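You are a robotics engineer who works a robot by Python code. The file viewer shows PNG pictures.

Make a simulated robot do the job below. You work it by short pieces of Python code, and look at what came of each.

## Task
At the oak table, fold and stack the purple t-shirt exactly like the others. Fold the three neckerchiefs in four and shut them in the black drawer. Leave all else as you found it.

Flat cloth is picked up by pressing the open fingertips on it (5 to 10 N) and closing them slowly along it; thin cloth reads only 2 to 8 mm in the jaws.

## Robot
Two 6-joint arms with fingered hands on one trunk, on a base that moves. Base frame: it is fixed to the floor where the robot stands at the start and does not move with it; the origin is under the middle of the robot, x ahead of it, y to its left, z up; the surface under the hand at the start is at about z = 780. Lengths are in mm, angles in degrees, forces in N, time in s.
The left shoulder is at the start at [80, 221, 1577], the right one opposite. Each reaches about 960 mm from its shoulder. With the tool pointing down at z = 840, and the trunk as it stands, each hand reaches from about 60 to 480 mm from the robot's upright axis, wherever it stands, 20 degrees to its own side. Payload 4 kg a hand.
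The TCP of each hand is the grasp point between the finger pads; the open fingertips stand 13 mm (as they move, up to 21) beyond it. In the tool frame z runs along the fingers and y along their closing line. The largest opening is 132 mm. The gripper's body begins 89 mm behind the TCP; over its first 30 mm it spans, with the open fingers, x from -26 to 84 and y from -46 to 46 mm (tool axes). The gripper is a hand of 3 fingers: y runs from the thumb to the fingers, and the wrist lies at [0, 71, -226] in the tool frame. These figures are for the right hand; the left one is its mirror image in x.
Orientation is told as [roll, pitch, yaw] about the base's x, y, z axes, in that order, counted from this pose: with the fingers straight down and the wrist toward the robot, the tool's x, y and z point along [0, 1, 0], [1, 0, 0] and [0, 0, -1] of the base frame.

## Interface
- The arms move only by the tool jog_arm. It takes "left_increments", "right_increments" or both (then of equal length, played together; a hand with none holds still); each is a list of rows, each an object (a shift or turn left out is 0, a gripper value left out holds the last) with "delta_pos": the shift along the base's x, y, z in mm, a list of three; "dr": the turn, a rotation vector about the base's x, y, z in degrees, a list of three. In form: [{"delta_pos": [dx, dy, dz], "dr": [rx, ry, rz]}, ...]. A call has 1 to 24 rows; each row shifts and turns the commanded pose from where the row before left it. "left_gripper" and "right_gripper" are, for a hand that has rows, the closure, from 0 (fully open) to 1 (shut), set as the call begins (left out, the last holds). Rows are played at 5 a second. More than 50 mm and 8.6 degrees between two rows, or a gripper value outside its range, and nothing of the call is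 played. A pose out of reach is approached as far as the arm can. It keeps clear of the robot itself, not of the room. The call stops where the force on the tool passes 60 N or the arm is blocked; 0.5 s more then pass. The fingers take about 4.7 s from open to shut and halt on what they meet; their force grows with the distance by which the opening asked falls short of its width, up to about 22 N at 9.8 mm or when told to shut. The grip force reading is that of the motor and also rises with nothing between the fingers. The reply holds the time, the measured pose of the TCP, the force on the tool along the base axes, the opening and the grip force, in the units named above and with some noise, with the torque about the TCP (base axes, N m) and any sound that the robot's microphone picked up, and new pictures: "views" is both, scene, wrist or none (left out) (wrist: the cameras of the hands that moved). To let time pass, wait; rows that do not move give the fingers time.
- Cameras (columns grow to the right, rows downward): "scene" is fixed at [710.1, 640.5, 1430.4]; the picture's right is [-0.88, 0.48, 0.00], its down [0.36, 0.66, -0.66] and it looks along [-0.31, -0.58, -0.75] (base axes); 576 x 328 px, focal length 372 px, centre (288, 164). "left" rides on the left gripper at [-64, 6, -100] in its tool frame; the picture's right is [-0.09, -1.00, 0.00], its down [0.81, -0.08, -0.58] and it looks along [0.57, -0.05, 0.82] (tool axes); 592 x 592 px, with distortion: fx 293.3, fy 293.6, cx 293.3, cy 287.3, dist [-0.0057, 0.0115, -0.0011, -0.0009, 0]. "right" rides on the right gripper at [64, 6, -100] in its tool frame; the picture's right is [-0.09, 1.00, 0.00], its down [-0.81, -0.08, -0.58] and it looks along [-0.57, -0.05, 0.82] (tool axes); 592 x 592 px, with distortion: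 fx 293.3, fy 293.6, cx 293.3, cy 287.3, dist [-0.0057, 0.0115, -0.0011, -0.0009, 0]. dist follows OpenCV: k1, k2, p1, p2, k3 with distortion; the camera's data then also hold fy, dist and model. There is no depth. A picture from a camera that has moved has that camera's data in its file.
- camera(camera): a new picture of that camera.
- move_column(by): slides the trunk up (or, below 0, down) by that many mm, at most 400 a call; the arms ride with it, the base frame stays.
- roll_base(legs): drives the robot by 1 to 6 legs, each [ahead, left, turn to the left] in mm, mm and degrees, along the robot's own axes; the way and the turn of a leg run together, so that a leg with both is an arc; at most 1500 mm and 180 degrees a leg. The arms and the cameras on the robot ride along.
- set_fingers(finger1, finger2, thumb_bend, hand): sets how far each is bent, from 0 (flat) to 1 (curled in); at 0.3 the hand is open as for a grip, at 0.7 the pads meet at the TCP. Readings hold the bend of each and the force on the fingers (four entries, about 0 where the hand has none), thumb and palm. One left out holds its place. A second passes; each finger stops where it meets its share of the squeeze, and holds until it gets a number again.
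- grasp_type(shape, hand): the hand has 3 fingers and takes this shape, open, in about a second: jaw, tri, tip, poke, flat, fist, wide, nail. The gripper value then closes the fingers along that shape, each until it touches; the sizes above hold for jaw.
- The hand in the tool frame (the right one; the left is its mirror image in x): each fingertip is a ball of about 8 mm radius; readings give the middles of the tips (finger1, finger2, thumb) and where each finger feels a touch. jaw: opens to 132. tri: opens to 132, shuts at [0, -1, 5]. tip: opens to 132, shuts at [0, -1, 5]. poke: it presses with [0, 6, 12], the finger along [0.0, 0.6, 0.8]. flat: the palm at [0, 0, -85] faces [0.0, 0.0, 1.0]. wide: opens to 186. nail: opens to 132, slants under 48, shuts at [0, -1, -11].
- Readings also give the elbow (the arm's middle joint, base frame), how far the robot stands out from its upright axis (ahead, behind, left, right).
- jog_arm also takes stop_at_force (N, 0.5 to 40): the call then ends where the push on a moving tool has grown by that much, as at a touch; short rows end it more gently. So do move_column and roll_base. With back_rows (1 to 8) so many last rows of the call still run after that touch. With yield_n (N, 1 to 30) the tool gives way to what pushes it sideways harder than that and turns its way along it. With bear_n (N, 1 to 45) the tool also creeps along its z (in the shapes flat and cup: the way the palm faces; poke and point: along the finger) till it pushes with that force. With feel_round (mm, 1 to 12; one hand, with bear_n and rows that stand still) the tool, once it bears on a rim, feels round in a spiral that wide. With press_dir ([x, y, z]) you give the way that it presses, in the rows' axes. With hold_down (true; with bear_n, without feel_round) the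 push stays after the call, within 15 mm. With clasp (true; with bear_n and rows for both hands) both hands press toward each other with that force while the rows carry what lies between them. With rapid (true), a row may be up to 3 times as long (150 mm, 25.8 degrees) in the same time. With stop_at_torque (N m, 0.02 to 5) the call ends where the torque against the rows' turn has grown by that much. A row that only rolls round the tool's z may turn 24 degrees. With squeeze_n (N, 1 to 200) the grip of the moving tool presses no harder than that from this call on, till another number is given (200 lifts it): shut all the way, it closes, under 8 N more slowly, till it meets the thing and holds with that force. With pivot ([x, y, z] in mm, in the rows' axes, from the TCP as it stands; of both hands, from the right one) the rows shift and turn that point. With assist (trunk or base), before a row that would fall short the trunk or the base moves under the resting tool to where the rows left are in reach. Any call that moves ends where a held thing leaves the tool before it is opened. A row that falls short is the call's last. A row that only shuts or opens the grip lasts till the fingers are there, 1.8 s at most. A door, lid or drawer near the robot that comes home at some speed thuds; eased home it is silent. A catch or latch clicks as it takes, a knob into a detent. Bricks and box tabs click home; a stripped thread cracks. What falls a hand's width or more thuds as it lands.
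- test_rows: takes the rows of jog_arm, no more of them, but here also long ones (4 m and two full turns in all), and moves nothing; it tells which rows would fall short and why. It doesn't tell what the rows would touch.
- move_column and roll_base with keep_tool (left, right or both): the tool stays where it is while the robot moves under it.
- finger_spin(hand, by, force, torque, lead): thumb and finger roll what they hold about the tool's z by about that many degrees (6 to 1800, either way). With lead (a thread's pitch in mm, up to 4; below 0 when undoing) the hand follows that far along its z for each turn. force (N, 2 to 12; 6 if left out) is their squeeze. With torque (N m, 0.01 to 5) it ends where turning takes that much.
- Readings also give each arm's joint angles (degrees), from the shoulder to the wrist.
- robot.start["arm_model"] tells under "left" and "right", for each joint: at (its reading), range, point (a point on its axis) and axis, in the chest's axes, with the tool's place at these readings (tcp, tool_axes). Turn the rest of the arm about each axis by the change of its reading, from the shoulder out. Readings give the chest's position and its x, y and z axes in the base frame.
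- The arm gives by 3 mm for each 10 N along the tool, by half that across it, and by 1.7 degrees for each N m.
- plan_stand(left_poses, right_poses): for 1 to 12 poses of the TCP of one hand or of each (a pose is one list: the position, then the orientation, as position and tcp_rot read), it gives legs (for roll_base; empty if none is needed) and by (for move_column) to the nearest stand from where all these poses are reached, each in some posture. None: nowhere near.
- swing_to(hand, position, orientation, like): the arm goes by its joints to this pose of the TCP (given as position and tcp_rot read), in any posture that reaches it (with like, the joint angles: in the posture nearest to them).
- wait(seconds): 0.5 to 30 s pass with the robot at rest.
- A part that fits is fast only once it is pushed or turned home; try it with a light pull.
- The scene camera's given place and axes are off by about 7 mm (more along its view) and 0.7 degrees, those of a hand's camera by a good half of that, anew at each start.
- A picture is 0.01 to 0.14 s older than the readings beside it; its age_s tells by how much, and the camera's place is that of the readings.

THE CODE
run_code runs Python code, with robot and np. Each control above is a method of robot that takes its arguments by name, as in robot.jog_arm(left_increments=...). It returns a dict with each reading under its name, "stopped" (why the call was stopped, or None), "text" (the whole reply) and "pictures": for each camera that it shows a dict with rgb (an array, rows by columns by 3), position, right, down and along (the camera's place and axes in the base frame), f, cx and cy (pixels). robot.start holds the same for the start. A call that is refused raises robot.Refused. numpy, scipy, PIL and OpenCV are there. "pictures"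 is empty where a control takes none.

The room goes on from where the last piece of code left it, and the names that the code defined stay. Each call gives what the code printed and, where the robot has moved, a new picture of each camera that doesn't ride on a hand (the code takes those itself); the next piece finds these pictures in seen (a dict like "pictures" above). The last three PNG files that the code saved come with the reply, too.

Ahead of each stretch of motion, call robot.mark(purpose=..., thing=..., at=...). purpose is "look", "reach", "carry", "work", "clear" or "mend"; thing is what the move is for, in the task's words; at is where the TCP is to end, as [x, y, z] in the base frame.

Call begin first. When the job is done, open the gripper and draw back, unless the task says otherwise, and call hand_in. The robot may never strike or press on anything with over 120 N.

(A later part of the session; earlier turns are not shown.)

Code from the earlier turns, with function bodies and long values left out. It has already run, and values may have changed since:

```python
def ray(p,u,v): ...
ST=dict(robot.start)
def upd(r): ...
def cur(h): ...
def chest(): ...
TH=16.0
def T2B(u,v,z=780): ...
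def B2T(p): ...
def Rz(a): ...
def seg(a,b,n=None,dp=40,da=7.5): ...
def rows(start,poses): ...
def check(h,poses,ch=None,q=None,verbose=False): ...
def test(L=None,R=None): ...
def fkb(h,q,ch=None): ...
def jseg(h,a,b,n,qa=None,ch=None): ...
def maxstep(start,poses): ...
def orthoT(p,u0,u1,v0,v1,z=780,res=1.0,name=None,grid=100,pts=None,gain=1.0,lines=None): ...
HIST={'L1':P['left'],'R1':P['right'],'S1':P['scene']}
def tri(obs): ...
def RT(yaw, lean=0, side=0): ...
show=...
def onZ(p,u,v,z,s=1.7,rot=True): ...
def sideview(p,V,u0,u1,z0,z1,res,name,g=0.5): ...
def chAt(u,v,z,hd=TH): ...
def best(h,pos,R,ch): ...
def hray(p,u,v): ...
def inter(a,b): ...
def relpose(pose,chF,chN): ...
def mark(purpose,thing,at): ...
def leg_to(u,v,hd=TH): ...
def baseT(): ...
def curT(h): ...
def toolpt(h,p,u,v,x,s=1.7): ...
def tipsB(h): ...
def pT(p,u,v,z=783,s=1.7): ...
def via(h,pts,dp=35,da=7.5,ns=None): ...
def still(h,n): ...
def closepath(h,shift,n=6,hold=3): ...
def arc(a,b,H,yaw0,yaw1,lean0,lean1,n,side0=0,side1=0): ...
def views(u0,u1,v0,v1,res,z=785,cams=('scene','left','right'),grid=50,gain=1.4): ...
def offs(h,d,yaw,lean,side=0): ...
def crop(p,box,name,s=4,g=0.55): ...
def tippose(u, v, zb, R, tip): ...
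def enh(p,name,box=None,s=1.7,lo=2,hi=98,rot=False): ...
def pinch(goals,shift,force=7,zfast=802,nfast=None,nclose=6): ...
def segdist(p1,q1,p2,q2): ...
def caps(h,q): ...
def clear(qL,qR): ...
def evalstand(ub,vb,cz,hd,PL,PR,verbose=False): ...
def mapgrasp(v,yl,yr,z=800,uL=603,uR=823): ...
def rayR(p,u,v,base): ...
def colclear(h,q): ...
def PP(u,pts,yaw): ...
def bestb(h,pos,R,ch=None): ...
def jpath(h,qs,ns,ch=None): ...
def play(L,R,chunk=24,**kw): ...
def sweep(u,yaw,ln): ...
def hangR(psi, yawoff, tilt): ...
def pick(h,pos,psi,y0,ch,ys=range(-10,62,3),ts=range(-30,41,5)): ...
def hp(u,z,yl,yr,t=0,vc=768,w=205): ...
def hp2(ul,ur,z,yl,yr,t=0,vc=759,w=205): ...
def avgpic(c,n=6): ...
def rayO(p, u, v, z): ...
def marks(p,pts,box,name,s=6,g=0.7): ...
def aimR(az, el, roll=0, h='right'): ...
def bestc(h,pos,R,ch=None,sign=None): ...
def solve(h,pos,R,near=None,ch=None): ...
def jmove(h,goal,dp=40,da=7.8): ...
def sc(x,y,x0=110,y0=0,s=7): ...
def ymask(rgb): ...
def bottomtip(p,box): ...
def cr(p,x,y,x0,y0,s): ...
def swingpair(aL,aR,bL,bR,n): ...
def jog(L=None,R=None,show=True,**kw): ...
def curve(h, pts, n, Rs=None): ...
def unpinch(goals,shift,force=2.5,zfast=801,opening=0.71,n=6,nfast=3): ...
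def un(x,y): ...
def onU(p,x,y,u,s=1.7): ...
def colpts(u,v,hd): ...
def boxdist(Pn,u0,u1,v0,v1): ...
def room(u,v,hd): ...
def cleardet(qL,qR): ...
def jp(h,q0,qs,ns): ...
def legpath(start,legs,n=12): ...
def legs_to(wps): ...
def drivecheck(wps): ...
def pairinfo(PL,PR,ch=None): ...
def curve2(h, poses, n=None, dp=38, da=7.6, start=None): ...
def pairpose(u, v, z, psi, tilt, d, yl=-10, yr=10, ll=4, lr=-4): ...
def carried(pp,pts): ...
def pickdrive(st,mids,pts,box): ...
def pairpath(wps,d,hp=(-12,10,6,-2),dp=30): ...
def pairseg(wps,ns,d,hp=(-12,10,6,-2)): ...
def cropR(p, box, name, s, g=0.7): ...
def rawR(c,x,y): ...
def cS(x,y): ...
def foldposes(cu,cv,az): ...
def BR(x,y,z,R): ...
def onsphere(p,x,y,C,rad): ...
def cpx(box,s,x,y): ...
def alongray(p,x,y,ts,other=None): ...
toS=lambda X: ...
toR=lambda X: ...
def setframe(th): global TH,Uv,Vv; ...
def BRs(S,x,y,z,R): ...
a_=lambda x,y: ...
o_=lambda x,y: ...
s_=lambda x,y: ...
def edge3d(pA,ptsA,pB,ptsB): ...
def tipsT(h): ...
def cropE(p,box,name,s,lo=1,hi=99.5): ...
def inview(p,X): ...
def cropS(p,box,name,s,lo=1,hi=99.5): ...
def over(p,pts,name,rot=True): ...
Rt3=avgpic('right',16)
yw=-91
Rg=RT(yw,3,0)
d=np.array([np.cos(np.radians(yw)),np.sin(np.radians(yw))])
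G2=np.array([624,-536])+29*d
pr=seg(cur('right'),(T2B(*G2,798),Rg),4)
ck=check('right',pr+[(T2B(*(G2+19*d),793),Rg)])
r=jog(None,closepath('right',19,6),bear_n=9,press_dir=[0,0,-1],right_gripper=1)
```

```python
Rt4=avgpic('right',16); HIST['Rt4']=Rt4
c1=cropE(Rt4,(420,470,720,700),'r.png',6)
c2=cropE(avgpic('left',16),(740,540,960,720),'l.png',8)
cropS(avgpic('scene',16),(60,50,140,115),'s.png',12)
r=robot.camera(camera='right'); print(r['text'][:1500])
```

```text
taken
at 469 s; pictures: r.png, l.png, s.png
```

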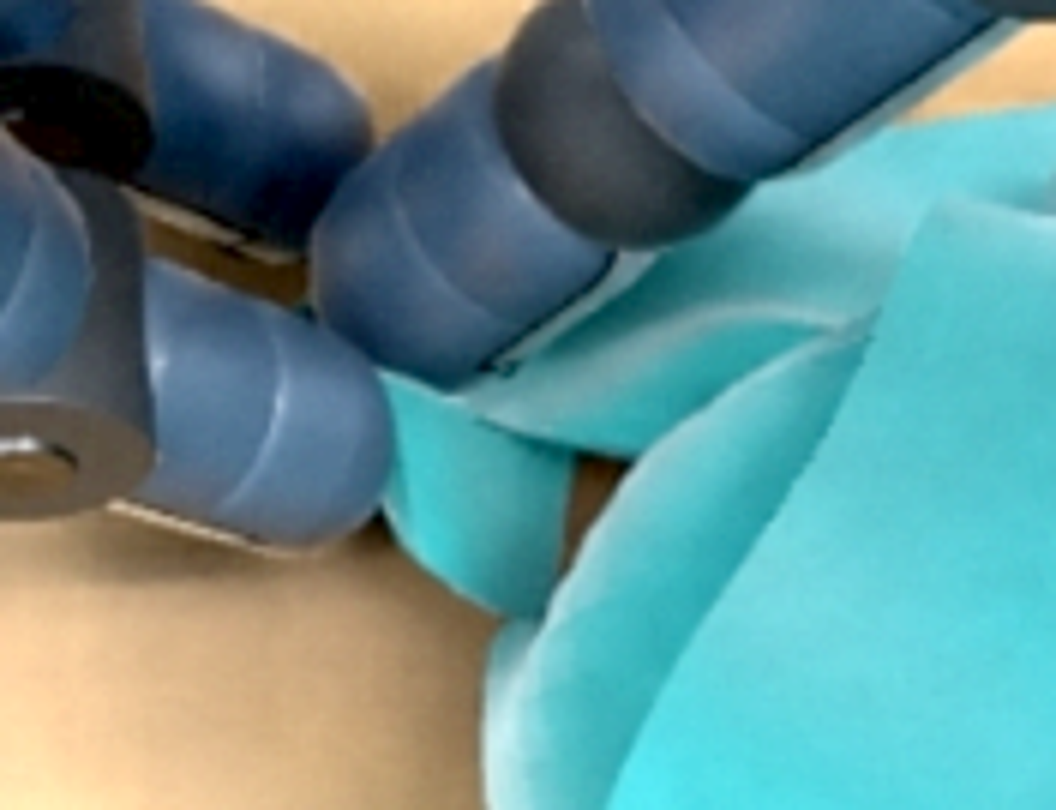

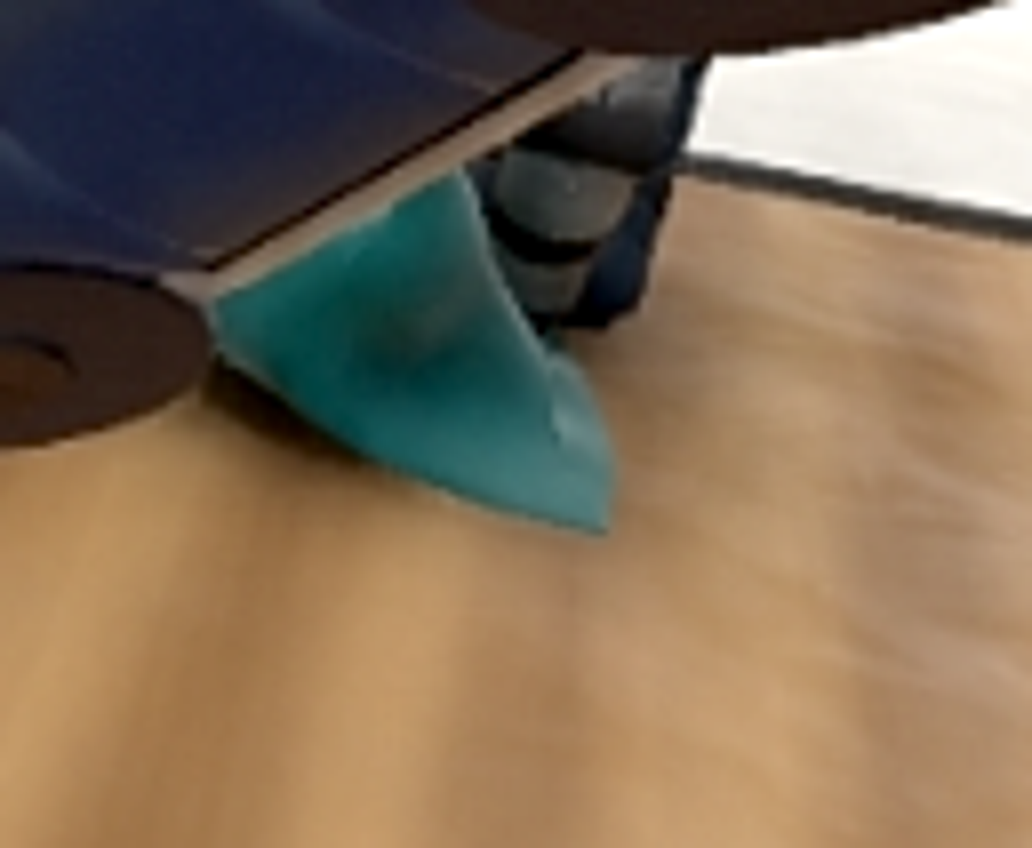

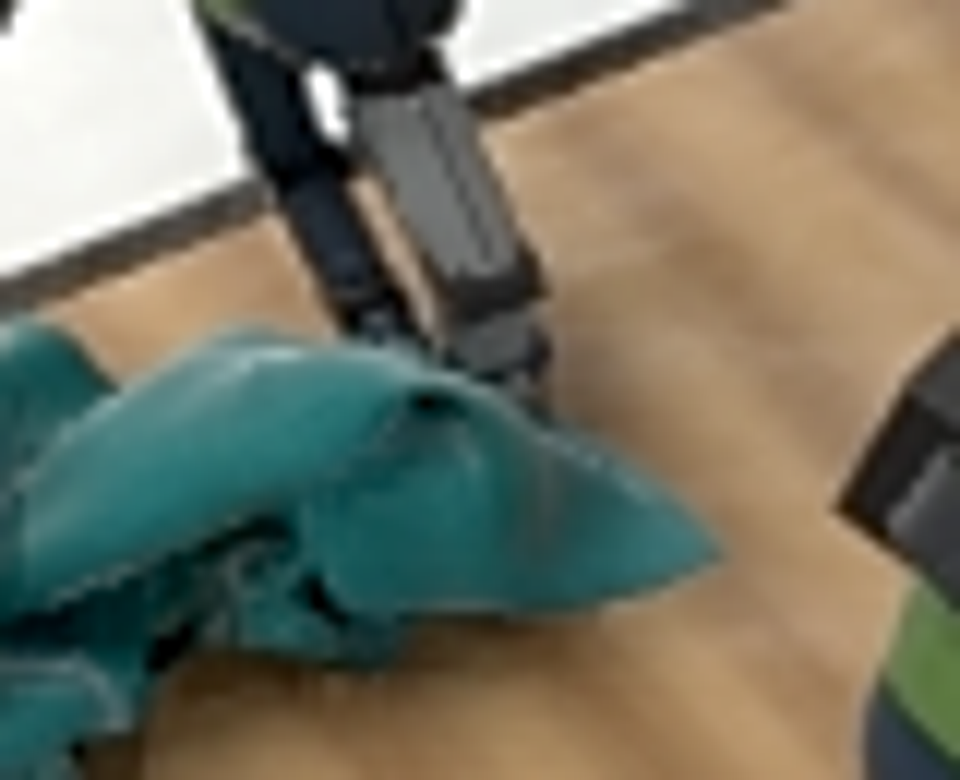

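```python
T0,Rc=cur('right'); th0=B2T(T0+Rc@np.array([0,-9.4,5]))
Rg=RT(-95,1.5,-2); th1=np.array([566,-586,th0[2]])
n=10; pr=[]
for i,(p_,R_) in enumerate(seg((T2B(*th0),Rc),(T2B(*th1),Rg),n)):
    off=9.4+(29-9.4)*min(1,(i+1)/7); pr.append((p_-R_@np.array([0,-off,5]),R_))
print(check('right',pr),np.round(th0))
mark('mend','teal neckerchief',pr[-1][0])
r=jog(None,pr,bear_n=6,press_dir=[0,0,-1],right_gripper=0.71)
print(curT('right'),{k:v for k,v in ST.items() if 'right' in k and ('touch' in k or 'finger' in k)})
Rt5=avgpic('right',8); HIST['Rt5']=Rt5; show(Rt5,'r.png'); c2=cropE(avgpic('left',8),(760,560,1000,740),'l.png',7)
```

```text
(np.float64(9.5), np.float64(2.2), array([  27.,   34.,   45.,   29., -105.,   47.])) [ 625. -573.  791.]
t=472.0 stopped=None base=[180.0, 37.1, -6.1] chest_z=1409.0
 right: p=[712.0, -437.7, 795.7] rot=[1.9, -1.9, -79.4] F=[2.0, -0.1, 10.3] w=40.0 gf=0.0 q=[27.0, 33.8, 0.0, 46.7, 28.8, -105.7, 47.2]
[ 563.8 -617.   795.7] {'right_finger forces': [0.0, 0.0, 0.1, 0.0, 9.9, 0.0], 'right_fingertips': [[11.4, 27.3, 4.9], [-11.1, 27.6, 6.6], [0.3, -30.1, 3.5]], 'right_touch': [None, None, [-5.5, -32.7, 13.5]]}
at 472 s; pictures: scene, r.png, l.png
```

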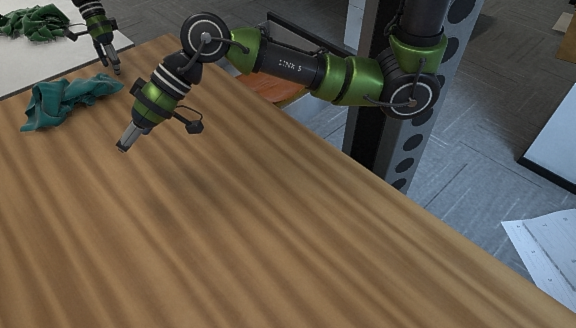

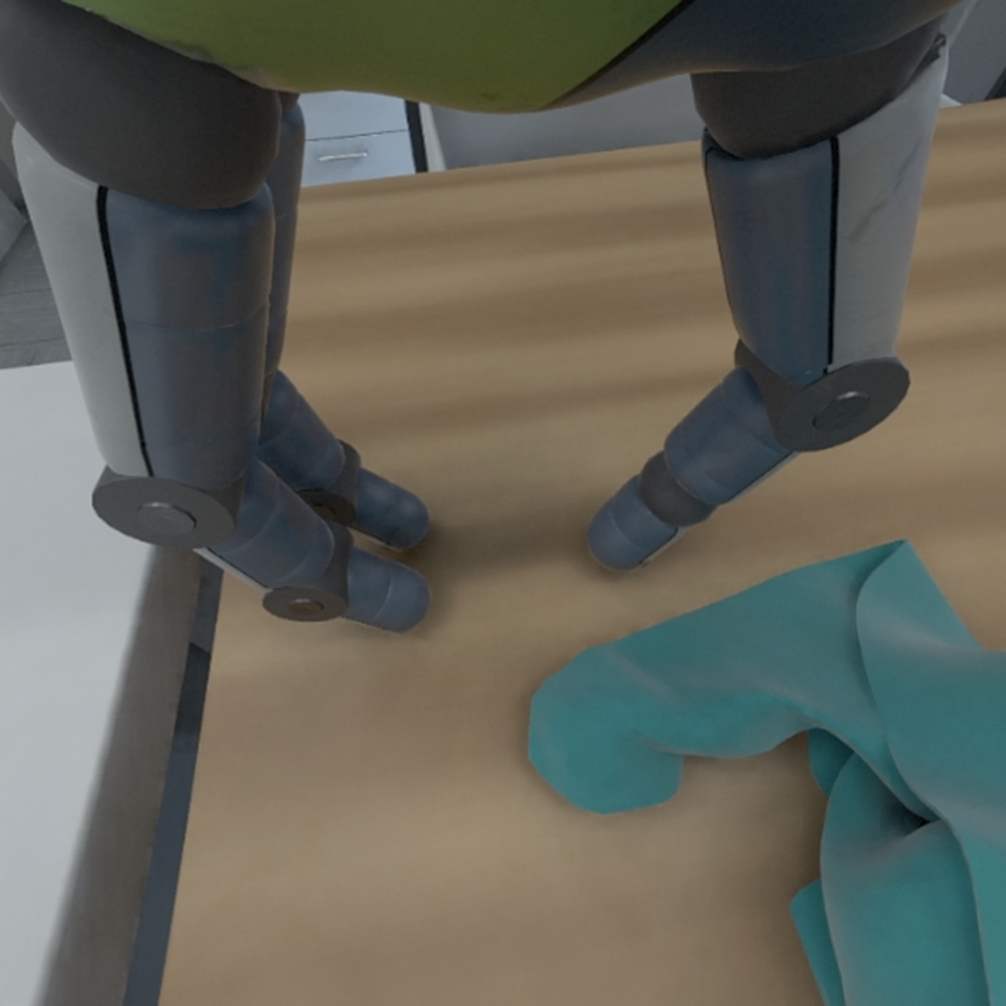

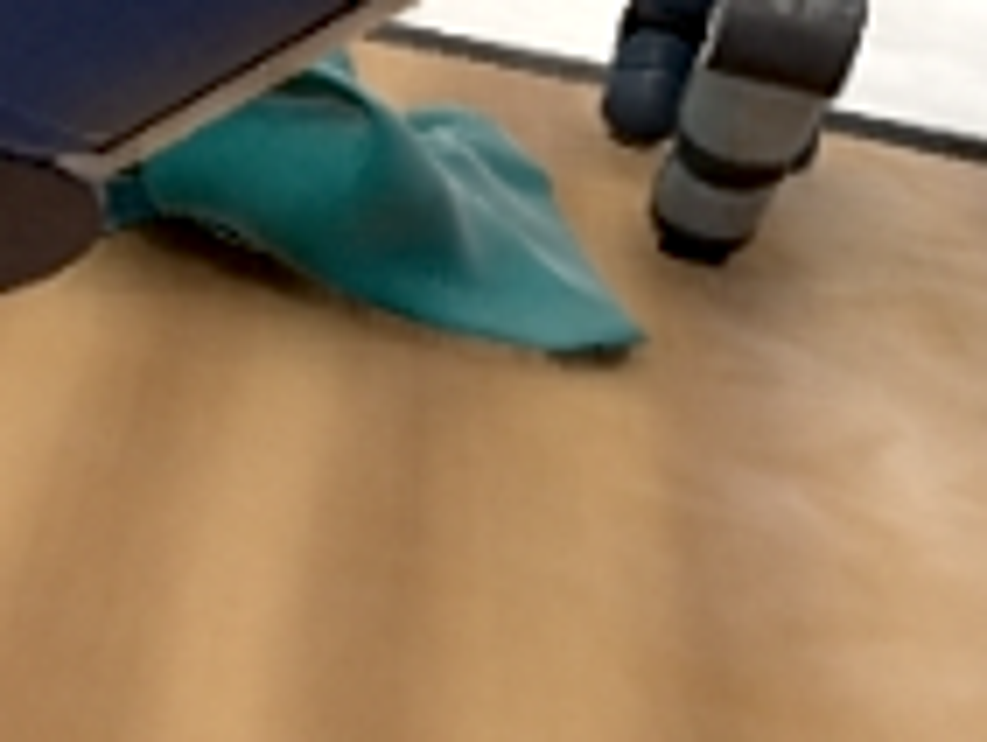

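```python
Rt5=avgpic('right',20); HIST['Rt5']=Rt5; Lt5=avgpic('left',20); HIST['Lt5']=Lt5
c1=cropE(Rt5,(500,580,860,860),'r.png',5)
c2=cropE(Lt5,(820,560,930,660),'l.png',14)
cropS(avgpic('scene',20),(85,60,135,105),'s.png',18)
for q in [(530,720),(535,765),(600,812),(680,795),(682,757),(645,745),(590,650),(620,640),(700,610),(790,575),(905,542),(750,757),(805,730),(830,795),(795,905)]:
    print(q,pT(Rt5,*un(*q),z=782),pT(Rt5,*un(*q),z=797))
```

```text
(530, 720) [ 602.7 -620.1  782. ] [ 605.5 -620.9  797. ]
(535, 765) [ 611.6 -621.   782. ] [ 613.2 -621.6  797. ]
(600, 812) [ 622.1 -610.1  782. ] [ 622.4 -612.2  797. ]
(680, 795) [ 622.3 -593.6  782. ] [ 622.5 -597.8  797. ]
(682, 757) [ 615.8 -590.6  782. ] [ 616.9 -595.2  797. ]
(645, 745) [ 612.2 -597.4  782. ] [ 613.8 -601.1  797. ]
(590, 650) [ 590.4 -603.1  782. ] [ 594.7 -606.   797. ]
(620, 640) [ 589.4 -595.5  782. ] [ 593.9 -599.4  797. ]
(700, 610) [ 586.  -574.2  782. ] [ 591. -581.  797.]
(790, 575) [ 581.6 -548.6  782. ] [ 587.2 -558.7  797. ]
(905, 542) [ 578.7 -515.4  782. ] [ 584.6 -529.8  797. ]
(750, 757) [ 618.5 -576.9  782. ] [ 619.2 -583.3  797. ]
(805, 730) [ 615.8 -563.3  782. ] [ 616.8 -571.5  797. ]
(830, 795) [ 627.7 -564.6  782. ] [ 627.2 -572.6  797. ]
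(795, 905) [ 642.2 -580.   782. ] [ 639.9 -586.   797. ]
at 472 s; pictures: r.png, l.png, s.png
```

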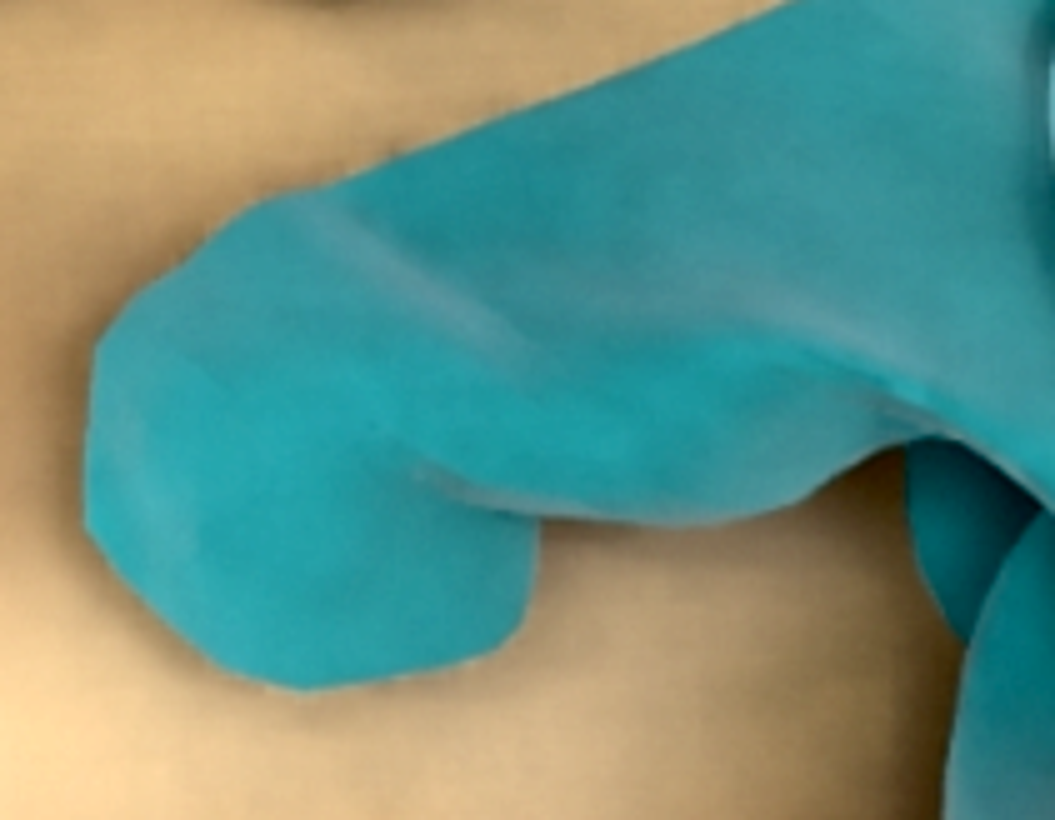

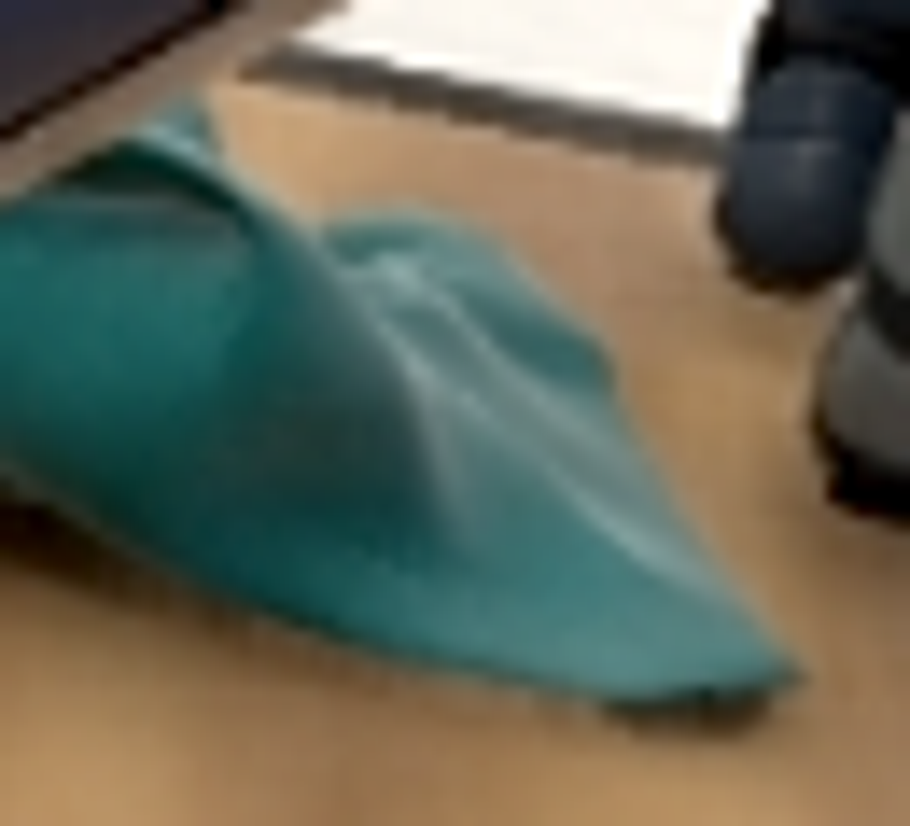

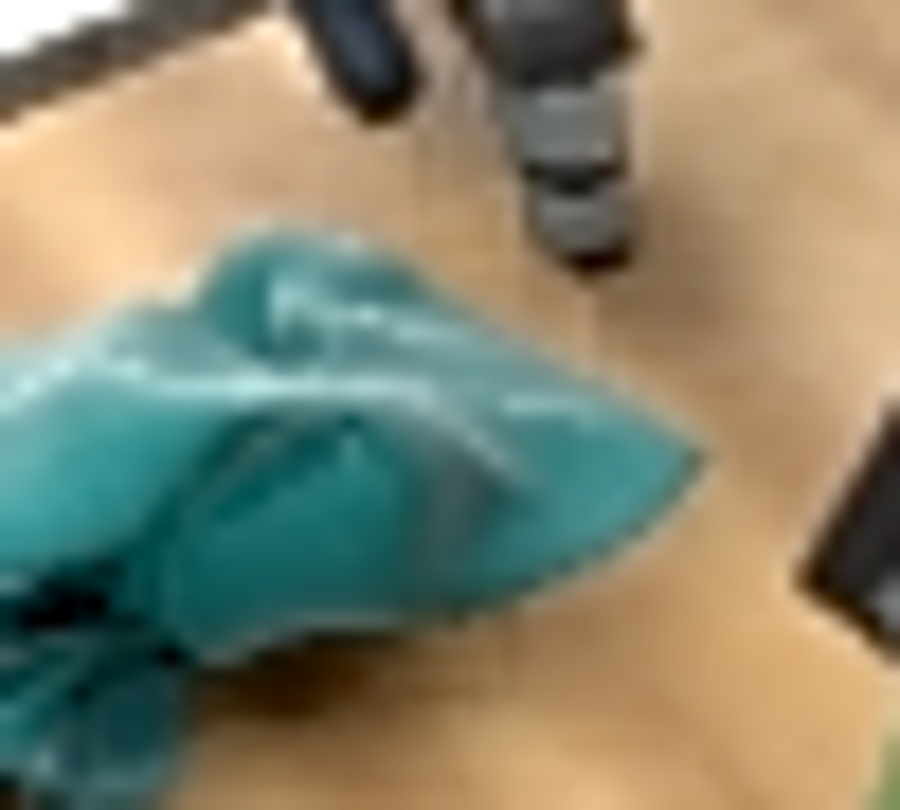

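```python
def onV(p,x,y,v):
    d=ray(p,x,y); o=B2T(p['position']); dT=Rz(-TH)@d; return np.round(o+dT*(v-o[1])/dT[1],1)
for q in [(400,205),(330,228),(490,240),(550,305),(605,360),(612,395),(385,262)]:
    print(q,[onV(Lt5,*rawR(c2,*q),v).tolist() for v in (-600,-612)])
print(pT(Rt4,*un(385,880),z=790),pT(Rt4,*un(560,850),z=810))
yw=-172; Rg=RT(yw,0,0); G=np.array([607,-607.5])
pr=curve2('right',[((570,-616,822),RT(-108,1,0)),((600,-610,836),RT(-155,0,0)),((G[0],G[1],828),Rg)],dp=20,da=8.2)
print(len(pr),maxstep(cur('right'),pr),check('right',pr+[(T2B(*G,793),Rg)]))
```

```text
(400, 205) [[610.3, -600.0, 798.7], [609.4, -612.0, 794.7]]
(330, 228) [[616.1, -600.0, 794.1], [615.4, -612.0, 790.0]]
(490, 240) [[601.5, -600.0, 796.9], [600.4, -612.0, 792.8]]
(550, 305) [[594.7, -600.0, 790.8], [593.5, -612.0, 786.6]]
(605, 360) [[588.7, -600.0, 785.7], [587.3, -612.0, 781.4]]
(612, 395) [[587.2, -600.0, 781.8], [585.9, -612.0, 777.4]]
(385, 262) [[610.3, -600.0, 791.5], [609.4, -612.0, 787.3]]
[ 688.2 -611.2  790. ] [ 686.3 -581.7  810. ]
10 (np.float64(19.2), np.float64(7.7)) (np.float64(9.1), np.float64(8.7), array([ 23.,  23.,  64.,  35., -65., 117.]))
at 472 s; pictures: none, as the robot has not moved
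```

```python
mark('reach','teal neckerchief',T2B(G[0],G[1],795))
r=jog(None,pr,right_gripper=0.64)
Rt6=avgpic('right',12); HIST['Rt6']=Rt6
over(Rt6,[((G[0],G[1],795),'yellow')]+[(tuple(np.r_[B2T(cur('right')[0]+cur('right')[1]@np.array(t))[:2],780]),'white') for t in ST['right_fingertips']],'r.png')
c1=cropE(Rt6,(380,480,700,760),'o.png',6)
```

```text
t=474.6 stopped=None base=[180.0, 37.0, -6.1] chest_z=1409.0
 right: p=[749.3, -416.6, 823.1] rot=[-0.4, 0.0, -155.6] F=[-0.1, 0.3, -0.3] w=46.8 gf=0.1 q=[23.8, 21.5, 0.0, 70.9, 34.0, -70.1, 120.3]
at 475 s; pictures: scene, r.png, o.png
```

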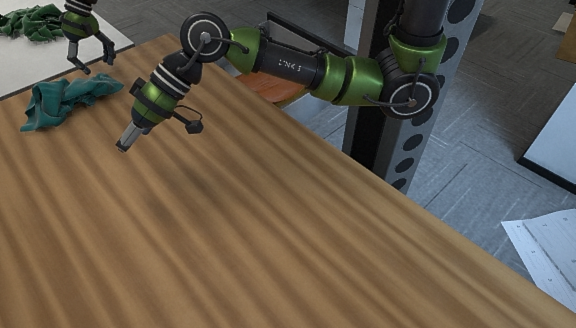

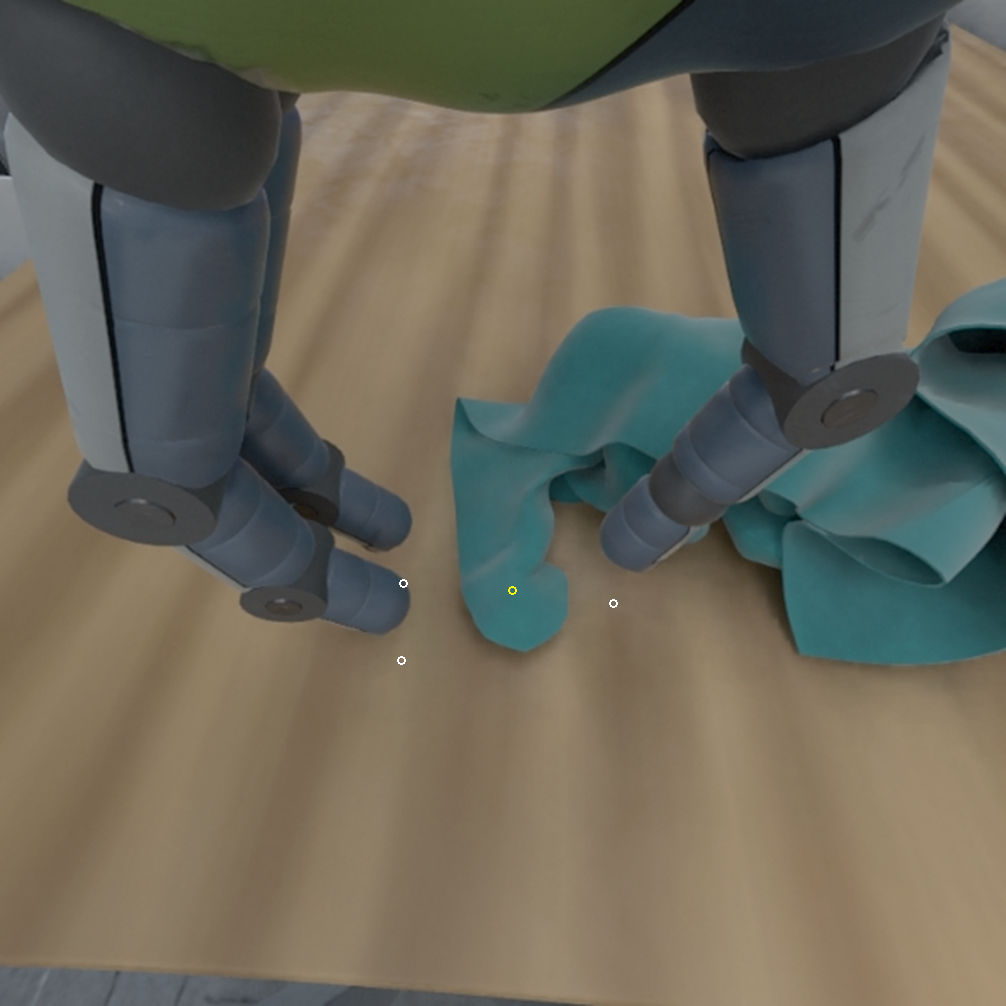

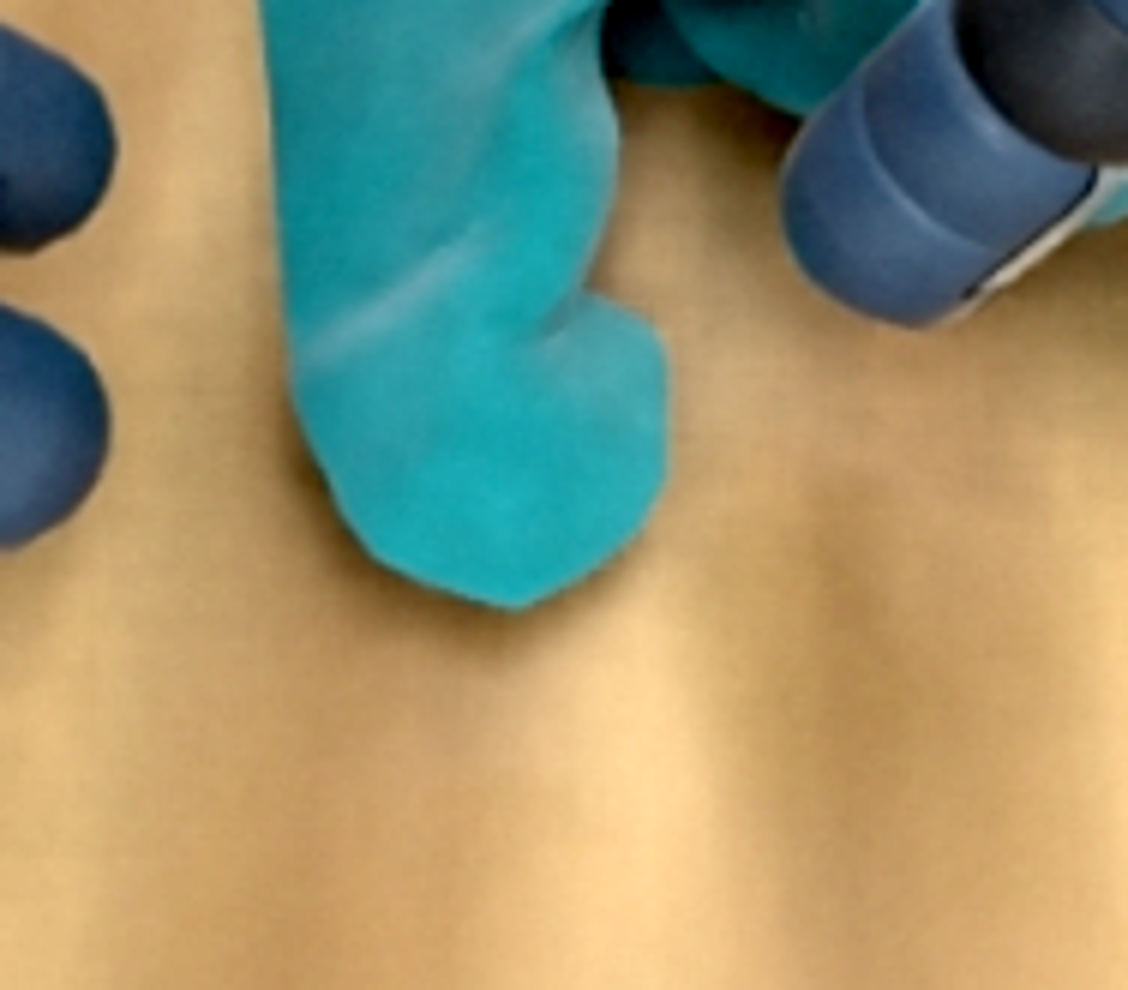

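```python
Rg=RT(-172,0,0)
mark('work','teal neckerchief',T2B(607.5,-608,795))
r=pinch({'right':(607.5,-608,Rg)},{'right':0},force=7,zfast=801,nfast=3,nclose=7)
print(curT('right'),{k:v for k,v in ST.items() if 'right' in k and ('touch' in k or 'finger' in k)})
Rt7=avgpic('right',8); show(Rt7,'r.png'); c1=cropE(Rt7,(380,420,700,700),'o.png',6)
```

```text
right pressed [ 607.6 -607.4  794.7] [-1.3, 0.8, 7.4]
t=481.6 stopped=None base=[179.9, 37.0, -6.1] chest_z=1409.0
 right: p=[752.3, -416.7, 794.7] rot=[-0.2, -0.3, -156.1] F=[-0.8, -0.5, 7.3] w=0.0 gf=21.9 q=[23.4, 22.6, 0.0, 64.5, 34.5, -65.2, 117.9]
[ 608.3 -607.9  794.7] {'right_finger forces': [0.0, 7.1, 0.0, 0.1, 0.1, 0.1], 'right_fingertips': [[12.1, -1.8, 4.4], [-12.7, 3.2, 4.7], [0.9, -5.8, 4.3]], 'right_touch': [None, [-10.1, 1.9, 13.9], None]}
at 482 s; pictures: scene, r.png, o.png
```

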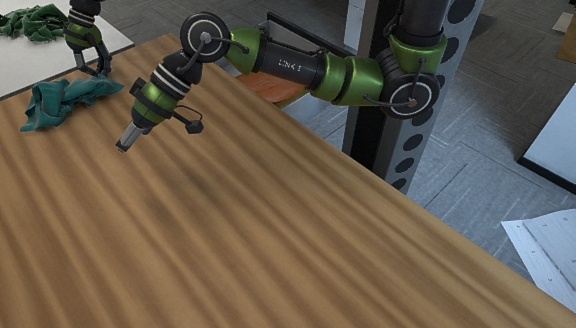

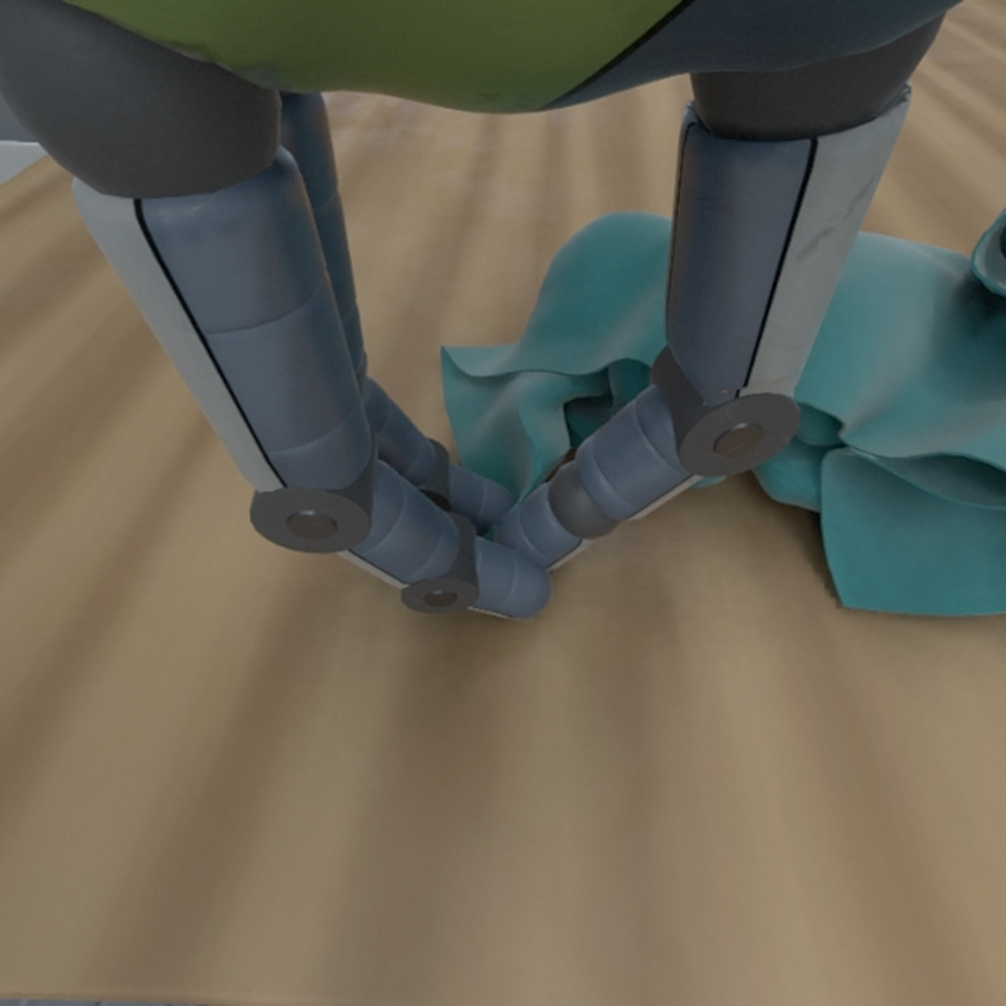

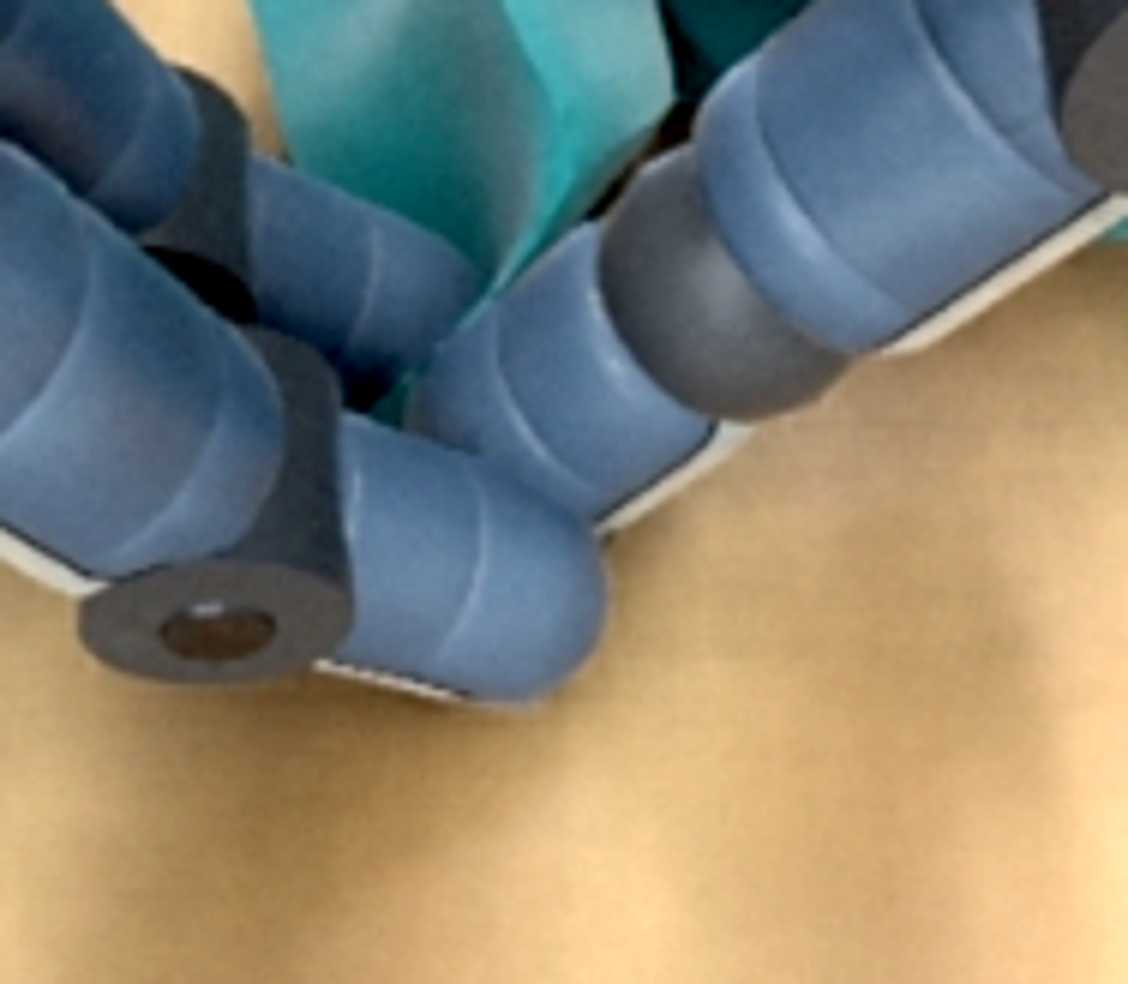

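```python
RL=cur('left')[1]; print(np.round(Rz(-TH)@RL,2))
chUp=(chest()[0]+[0,0,32],chest()[1])
HP=BR(650,-100,1386,RT(-80,70,0)); print(np.round(HP[0]))
st=(curT('right')+[0,0,32],cur('right')[1])
pr=curve2('right',[((635,-585,930),RT(-165,8,-3)),((695,-500,1110),RT(-140,30,-10)),((740,-400,1290),Rz(-15)@RT(-100,55,0)),HP],dp=36,start=st)
print(len(pr),check('right',pr,ch=chUp,verbose=False))
for az in (-50,-58,-70):
  for el in (15,25,35):
    R_=aimR(az,el,180); c=np.array([650,-100,1005.]); zt=Rz(-TH)@R_[:,2]
    out=[]
    for back in (190,60,-20):
        p,R=BR(*(c-back*zt),R_); q,m=solve('left',T2B(*p),R,ch=chUp); out.append((None if q is None else np.round(q).astype(int).tolist(),round(m)))
    print(az,el,out)
```

```text
[[ 0.38 -0.86  0.33]
 [-0.69 -0.5  -0.52]
 [ 0.62 -0.02 -0.79]]
[ 748. -351. 1386.]
18 (np.float64(15.7), np.float64(6.9), array([ -8.,  34., 131.,  33., -99.,  87.]))
-50 15 [([-13, -17, 120, -9, -25, -91], 27), ([-25, -1, 100, -38, -25, -61], 47), ([-29, 10, 83, -54, -24, -45], 64)]
-50 25 [([-16, -12, 127, -12, -45, -96], 20), ([-26, 2, 104, -28, -39, -78], 43), ([-29, 12, 86, -39, -35, -66], 61)]
-50 35 [([-20, -2, 130, -15, -65, -101], 17), ([-27, 7, 106, -26, -53, -88], 41), ([-30, 15, 88, -33, -46, -78], 59)]
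-58 15 [([-4, -12, 116, 28, -29, -128], 31), ([-19, 1, 98, -5, -20, -94], 49), ([-25, 10, 82, -29, -16, -70], 65)]
-58 25 [([-7, -7, 123, 11, -46, -117], 24), ([-20, 3, 102, -9, -35, -98], 45), ([-26, 12, 86, -21, -29, -84], 61)]
-58 35 [([-12, 1, 126, 0, -63, -114], 21), ([-23, 8, 104, -12, -49, -102], 43), ([-27, 15, 87, -21, -41, -92], 60)]
-70 15 [([5, -2, 106, 54, -42, -153], 19), ([-12, 6, 92, 42, -25, -143], 29), ([-20, 13, 79, 34, -16, -134], 38)]
-70 25 [([1, 2, 113, 35, -52, -140], 32), ([-14, 8, 97, 22, -36, -129], 43), ([-21, 14, 83, 13, -27, -120], 52)]
-70 35 [([-4, 8, 118, 20, -65, -133], 29), ([-16, 11, 100, 10, -48, -124], 47), ([-23, 16, 85, 2, -37, -117], 55)]
at 482 s; pictures: none, as the robot has not moved
```

```python
mark('carry','teal neckerchief',T2B(*HP[0]))
r=robot.move_column(by=32); upd(r); print(r['stopped'],curT('right'),chest()[0],r['right_grip_force'] if 'right_grip_force' in r else '')
pr=curve2('right',[((635,-585,930),RT(-165,8,-3)),((695,-500,1110),RT(-140,30,-10)),((740,-400,1290),Rz(-15)@RT(-100,55,0)),HP],n=22)
R_=aimR(-58,25,180); zt=Rz(-TH)@R_[:,2]; LP=BR(*(np.array([650,-100,1005.])-215*zt),R_); print(np.round(LP[0]),curT('left'))
pl=curve2('left',[LP],n=22)
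info=pairinfo(pl,pr); print(info); assert info['margin']>5 and info['clear']>20
r=jog(pl,pr,left_gripper=0.72)
```

```text
None [ 607.5 -607.6  822.3] [ 183.6   37.4 1440.8] 
[ 714. -159. 1096.] [ 714.8 -133.3  979.8]
{'clear': 70, 'at': 12, 'margin': 16, 'jump': 6, 'qL': [-4, -9, 127, 15, -48, -120], 'qR': [-8, 34, 131, 33, -99, 87], 'step': [30.0, 5.9]}
t=488.7 stopped=None base=[179.9, 37.0, -6.1] chest_z=1440.9
 left: p=[730.8, 45.9, 1096.7] rot=[64.7, 0.0, -154.0] F=[-0.2, 0.2, 0.1] w=36.7 gf=0.0 q=[-3.9, -9.2, 0.0, 127.6, 14.1, -48.6, -120.1]
 right: p=[815.4, -131.7, 1386.0] rot=[69.9, -9.4, -92.6] F=[-4.9, 2.8, -1.9] w=0.0 gf=21.7 q=[-7.8, 34.2, 0.0, 131.8, 32.9, -99.7, 87.5]
at 489 s; pictures: scene
```

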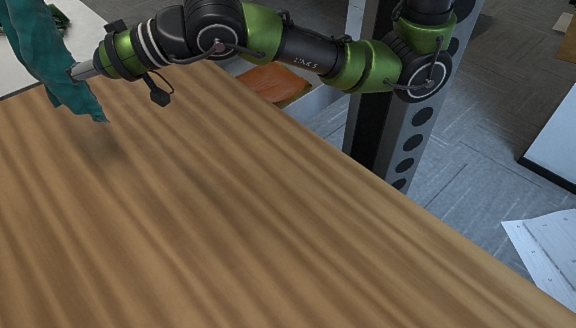

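```python
r=robot.wait(seconds=1.0); upd(r)
La=avgpic('left',6); Ra=avgpic('right',6); Sa=avgpic('scene',6)
HIST['tLa']=La; HIST['tSa']=Sa; HIST['tRa']=Ra
show(La,'l.png'); show(Ra,'r.png'); cropS(Sa,(0,0,180,170),'s.png',6)
```

```text
at 494 s; pictures: scene, l.png, r.png, s.png
```

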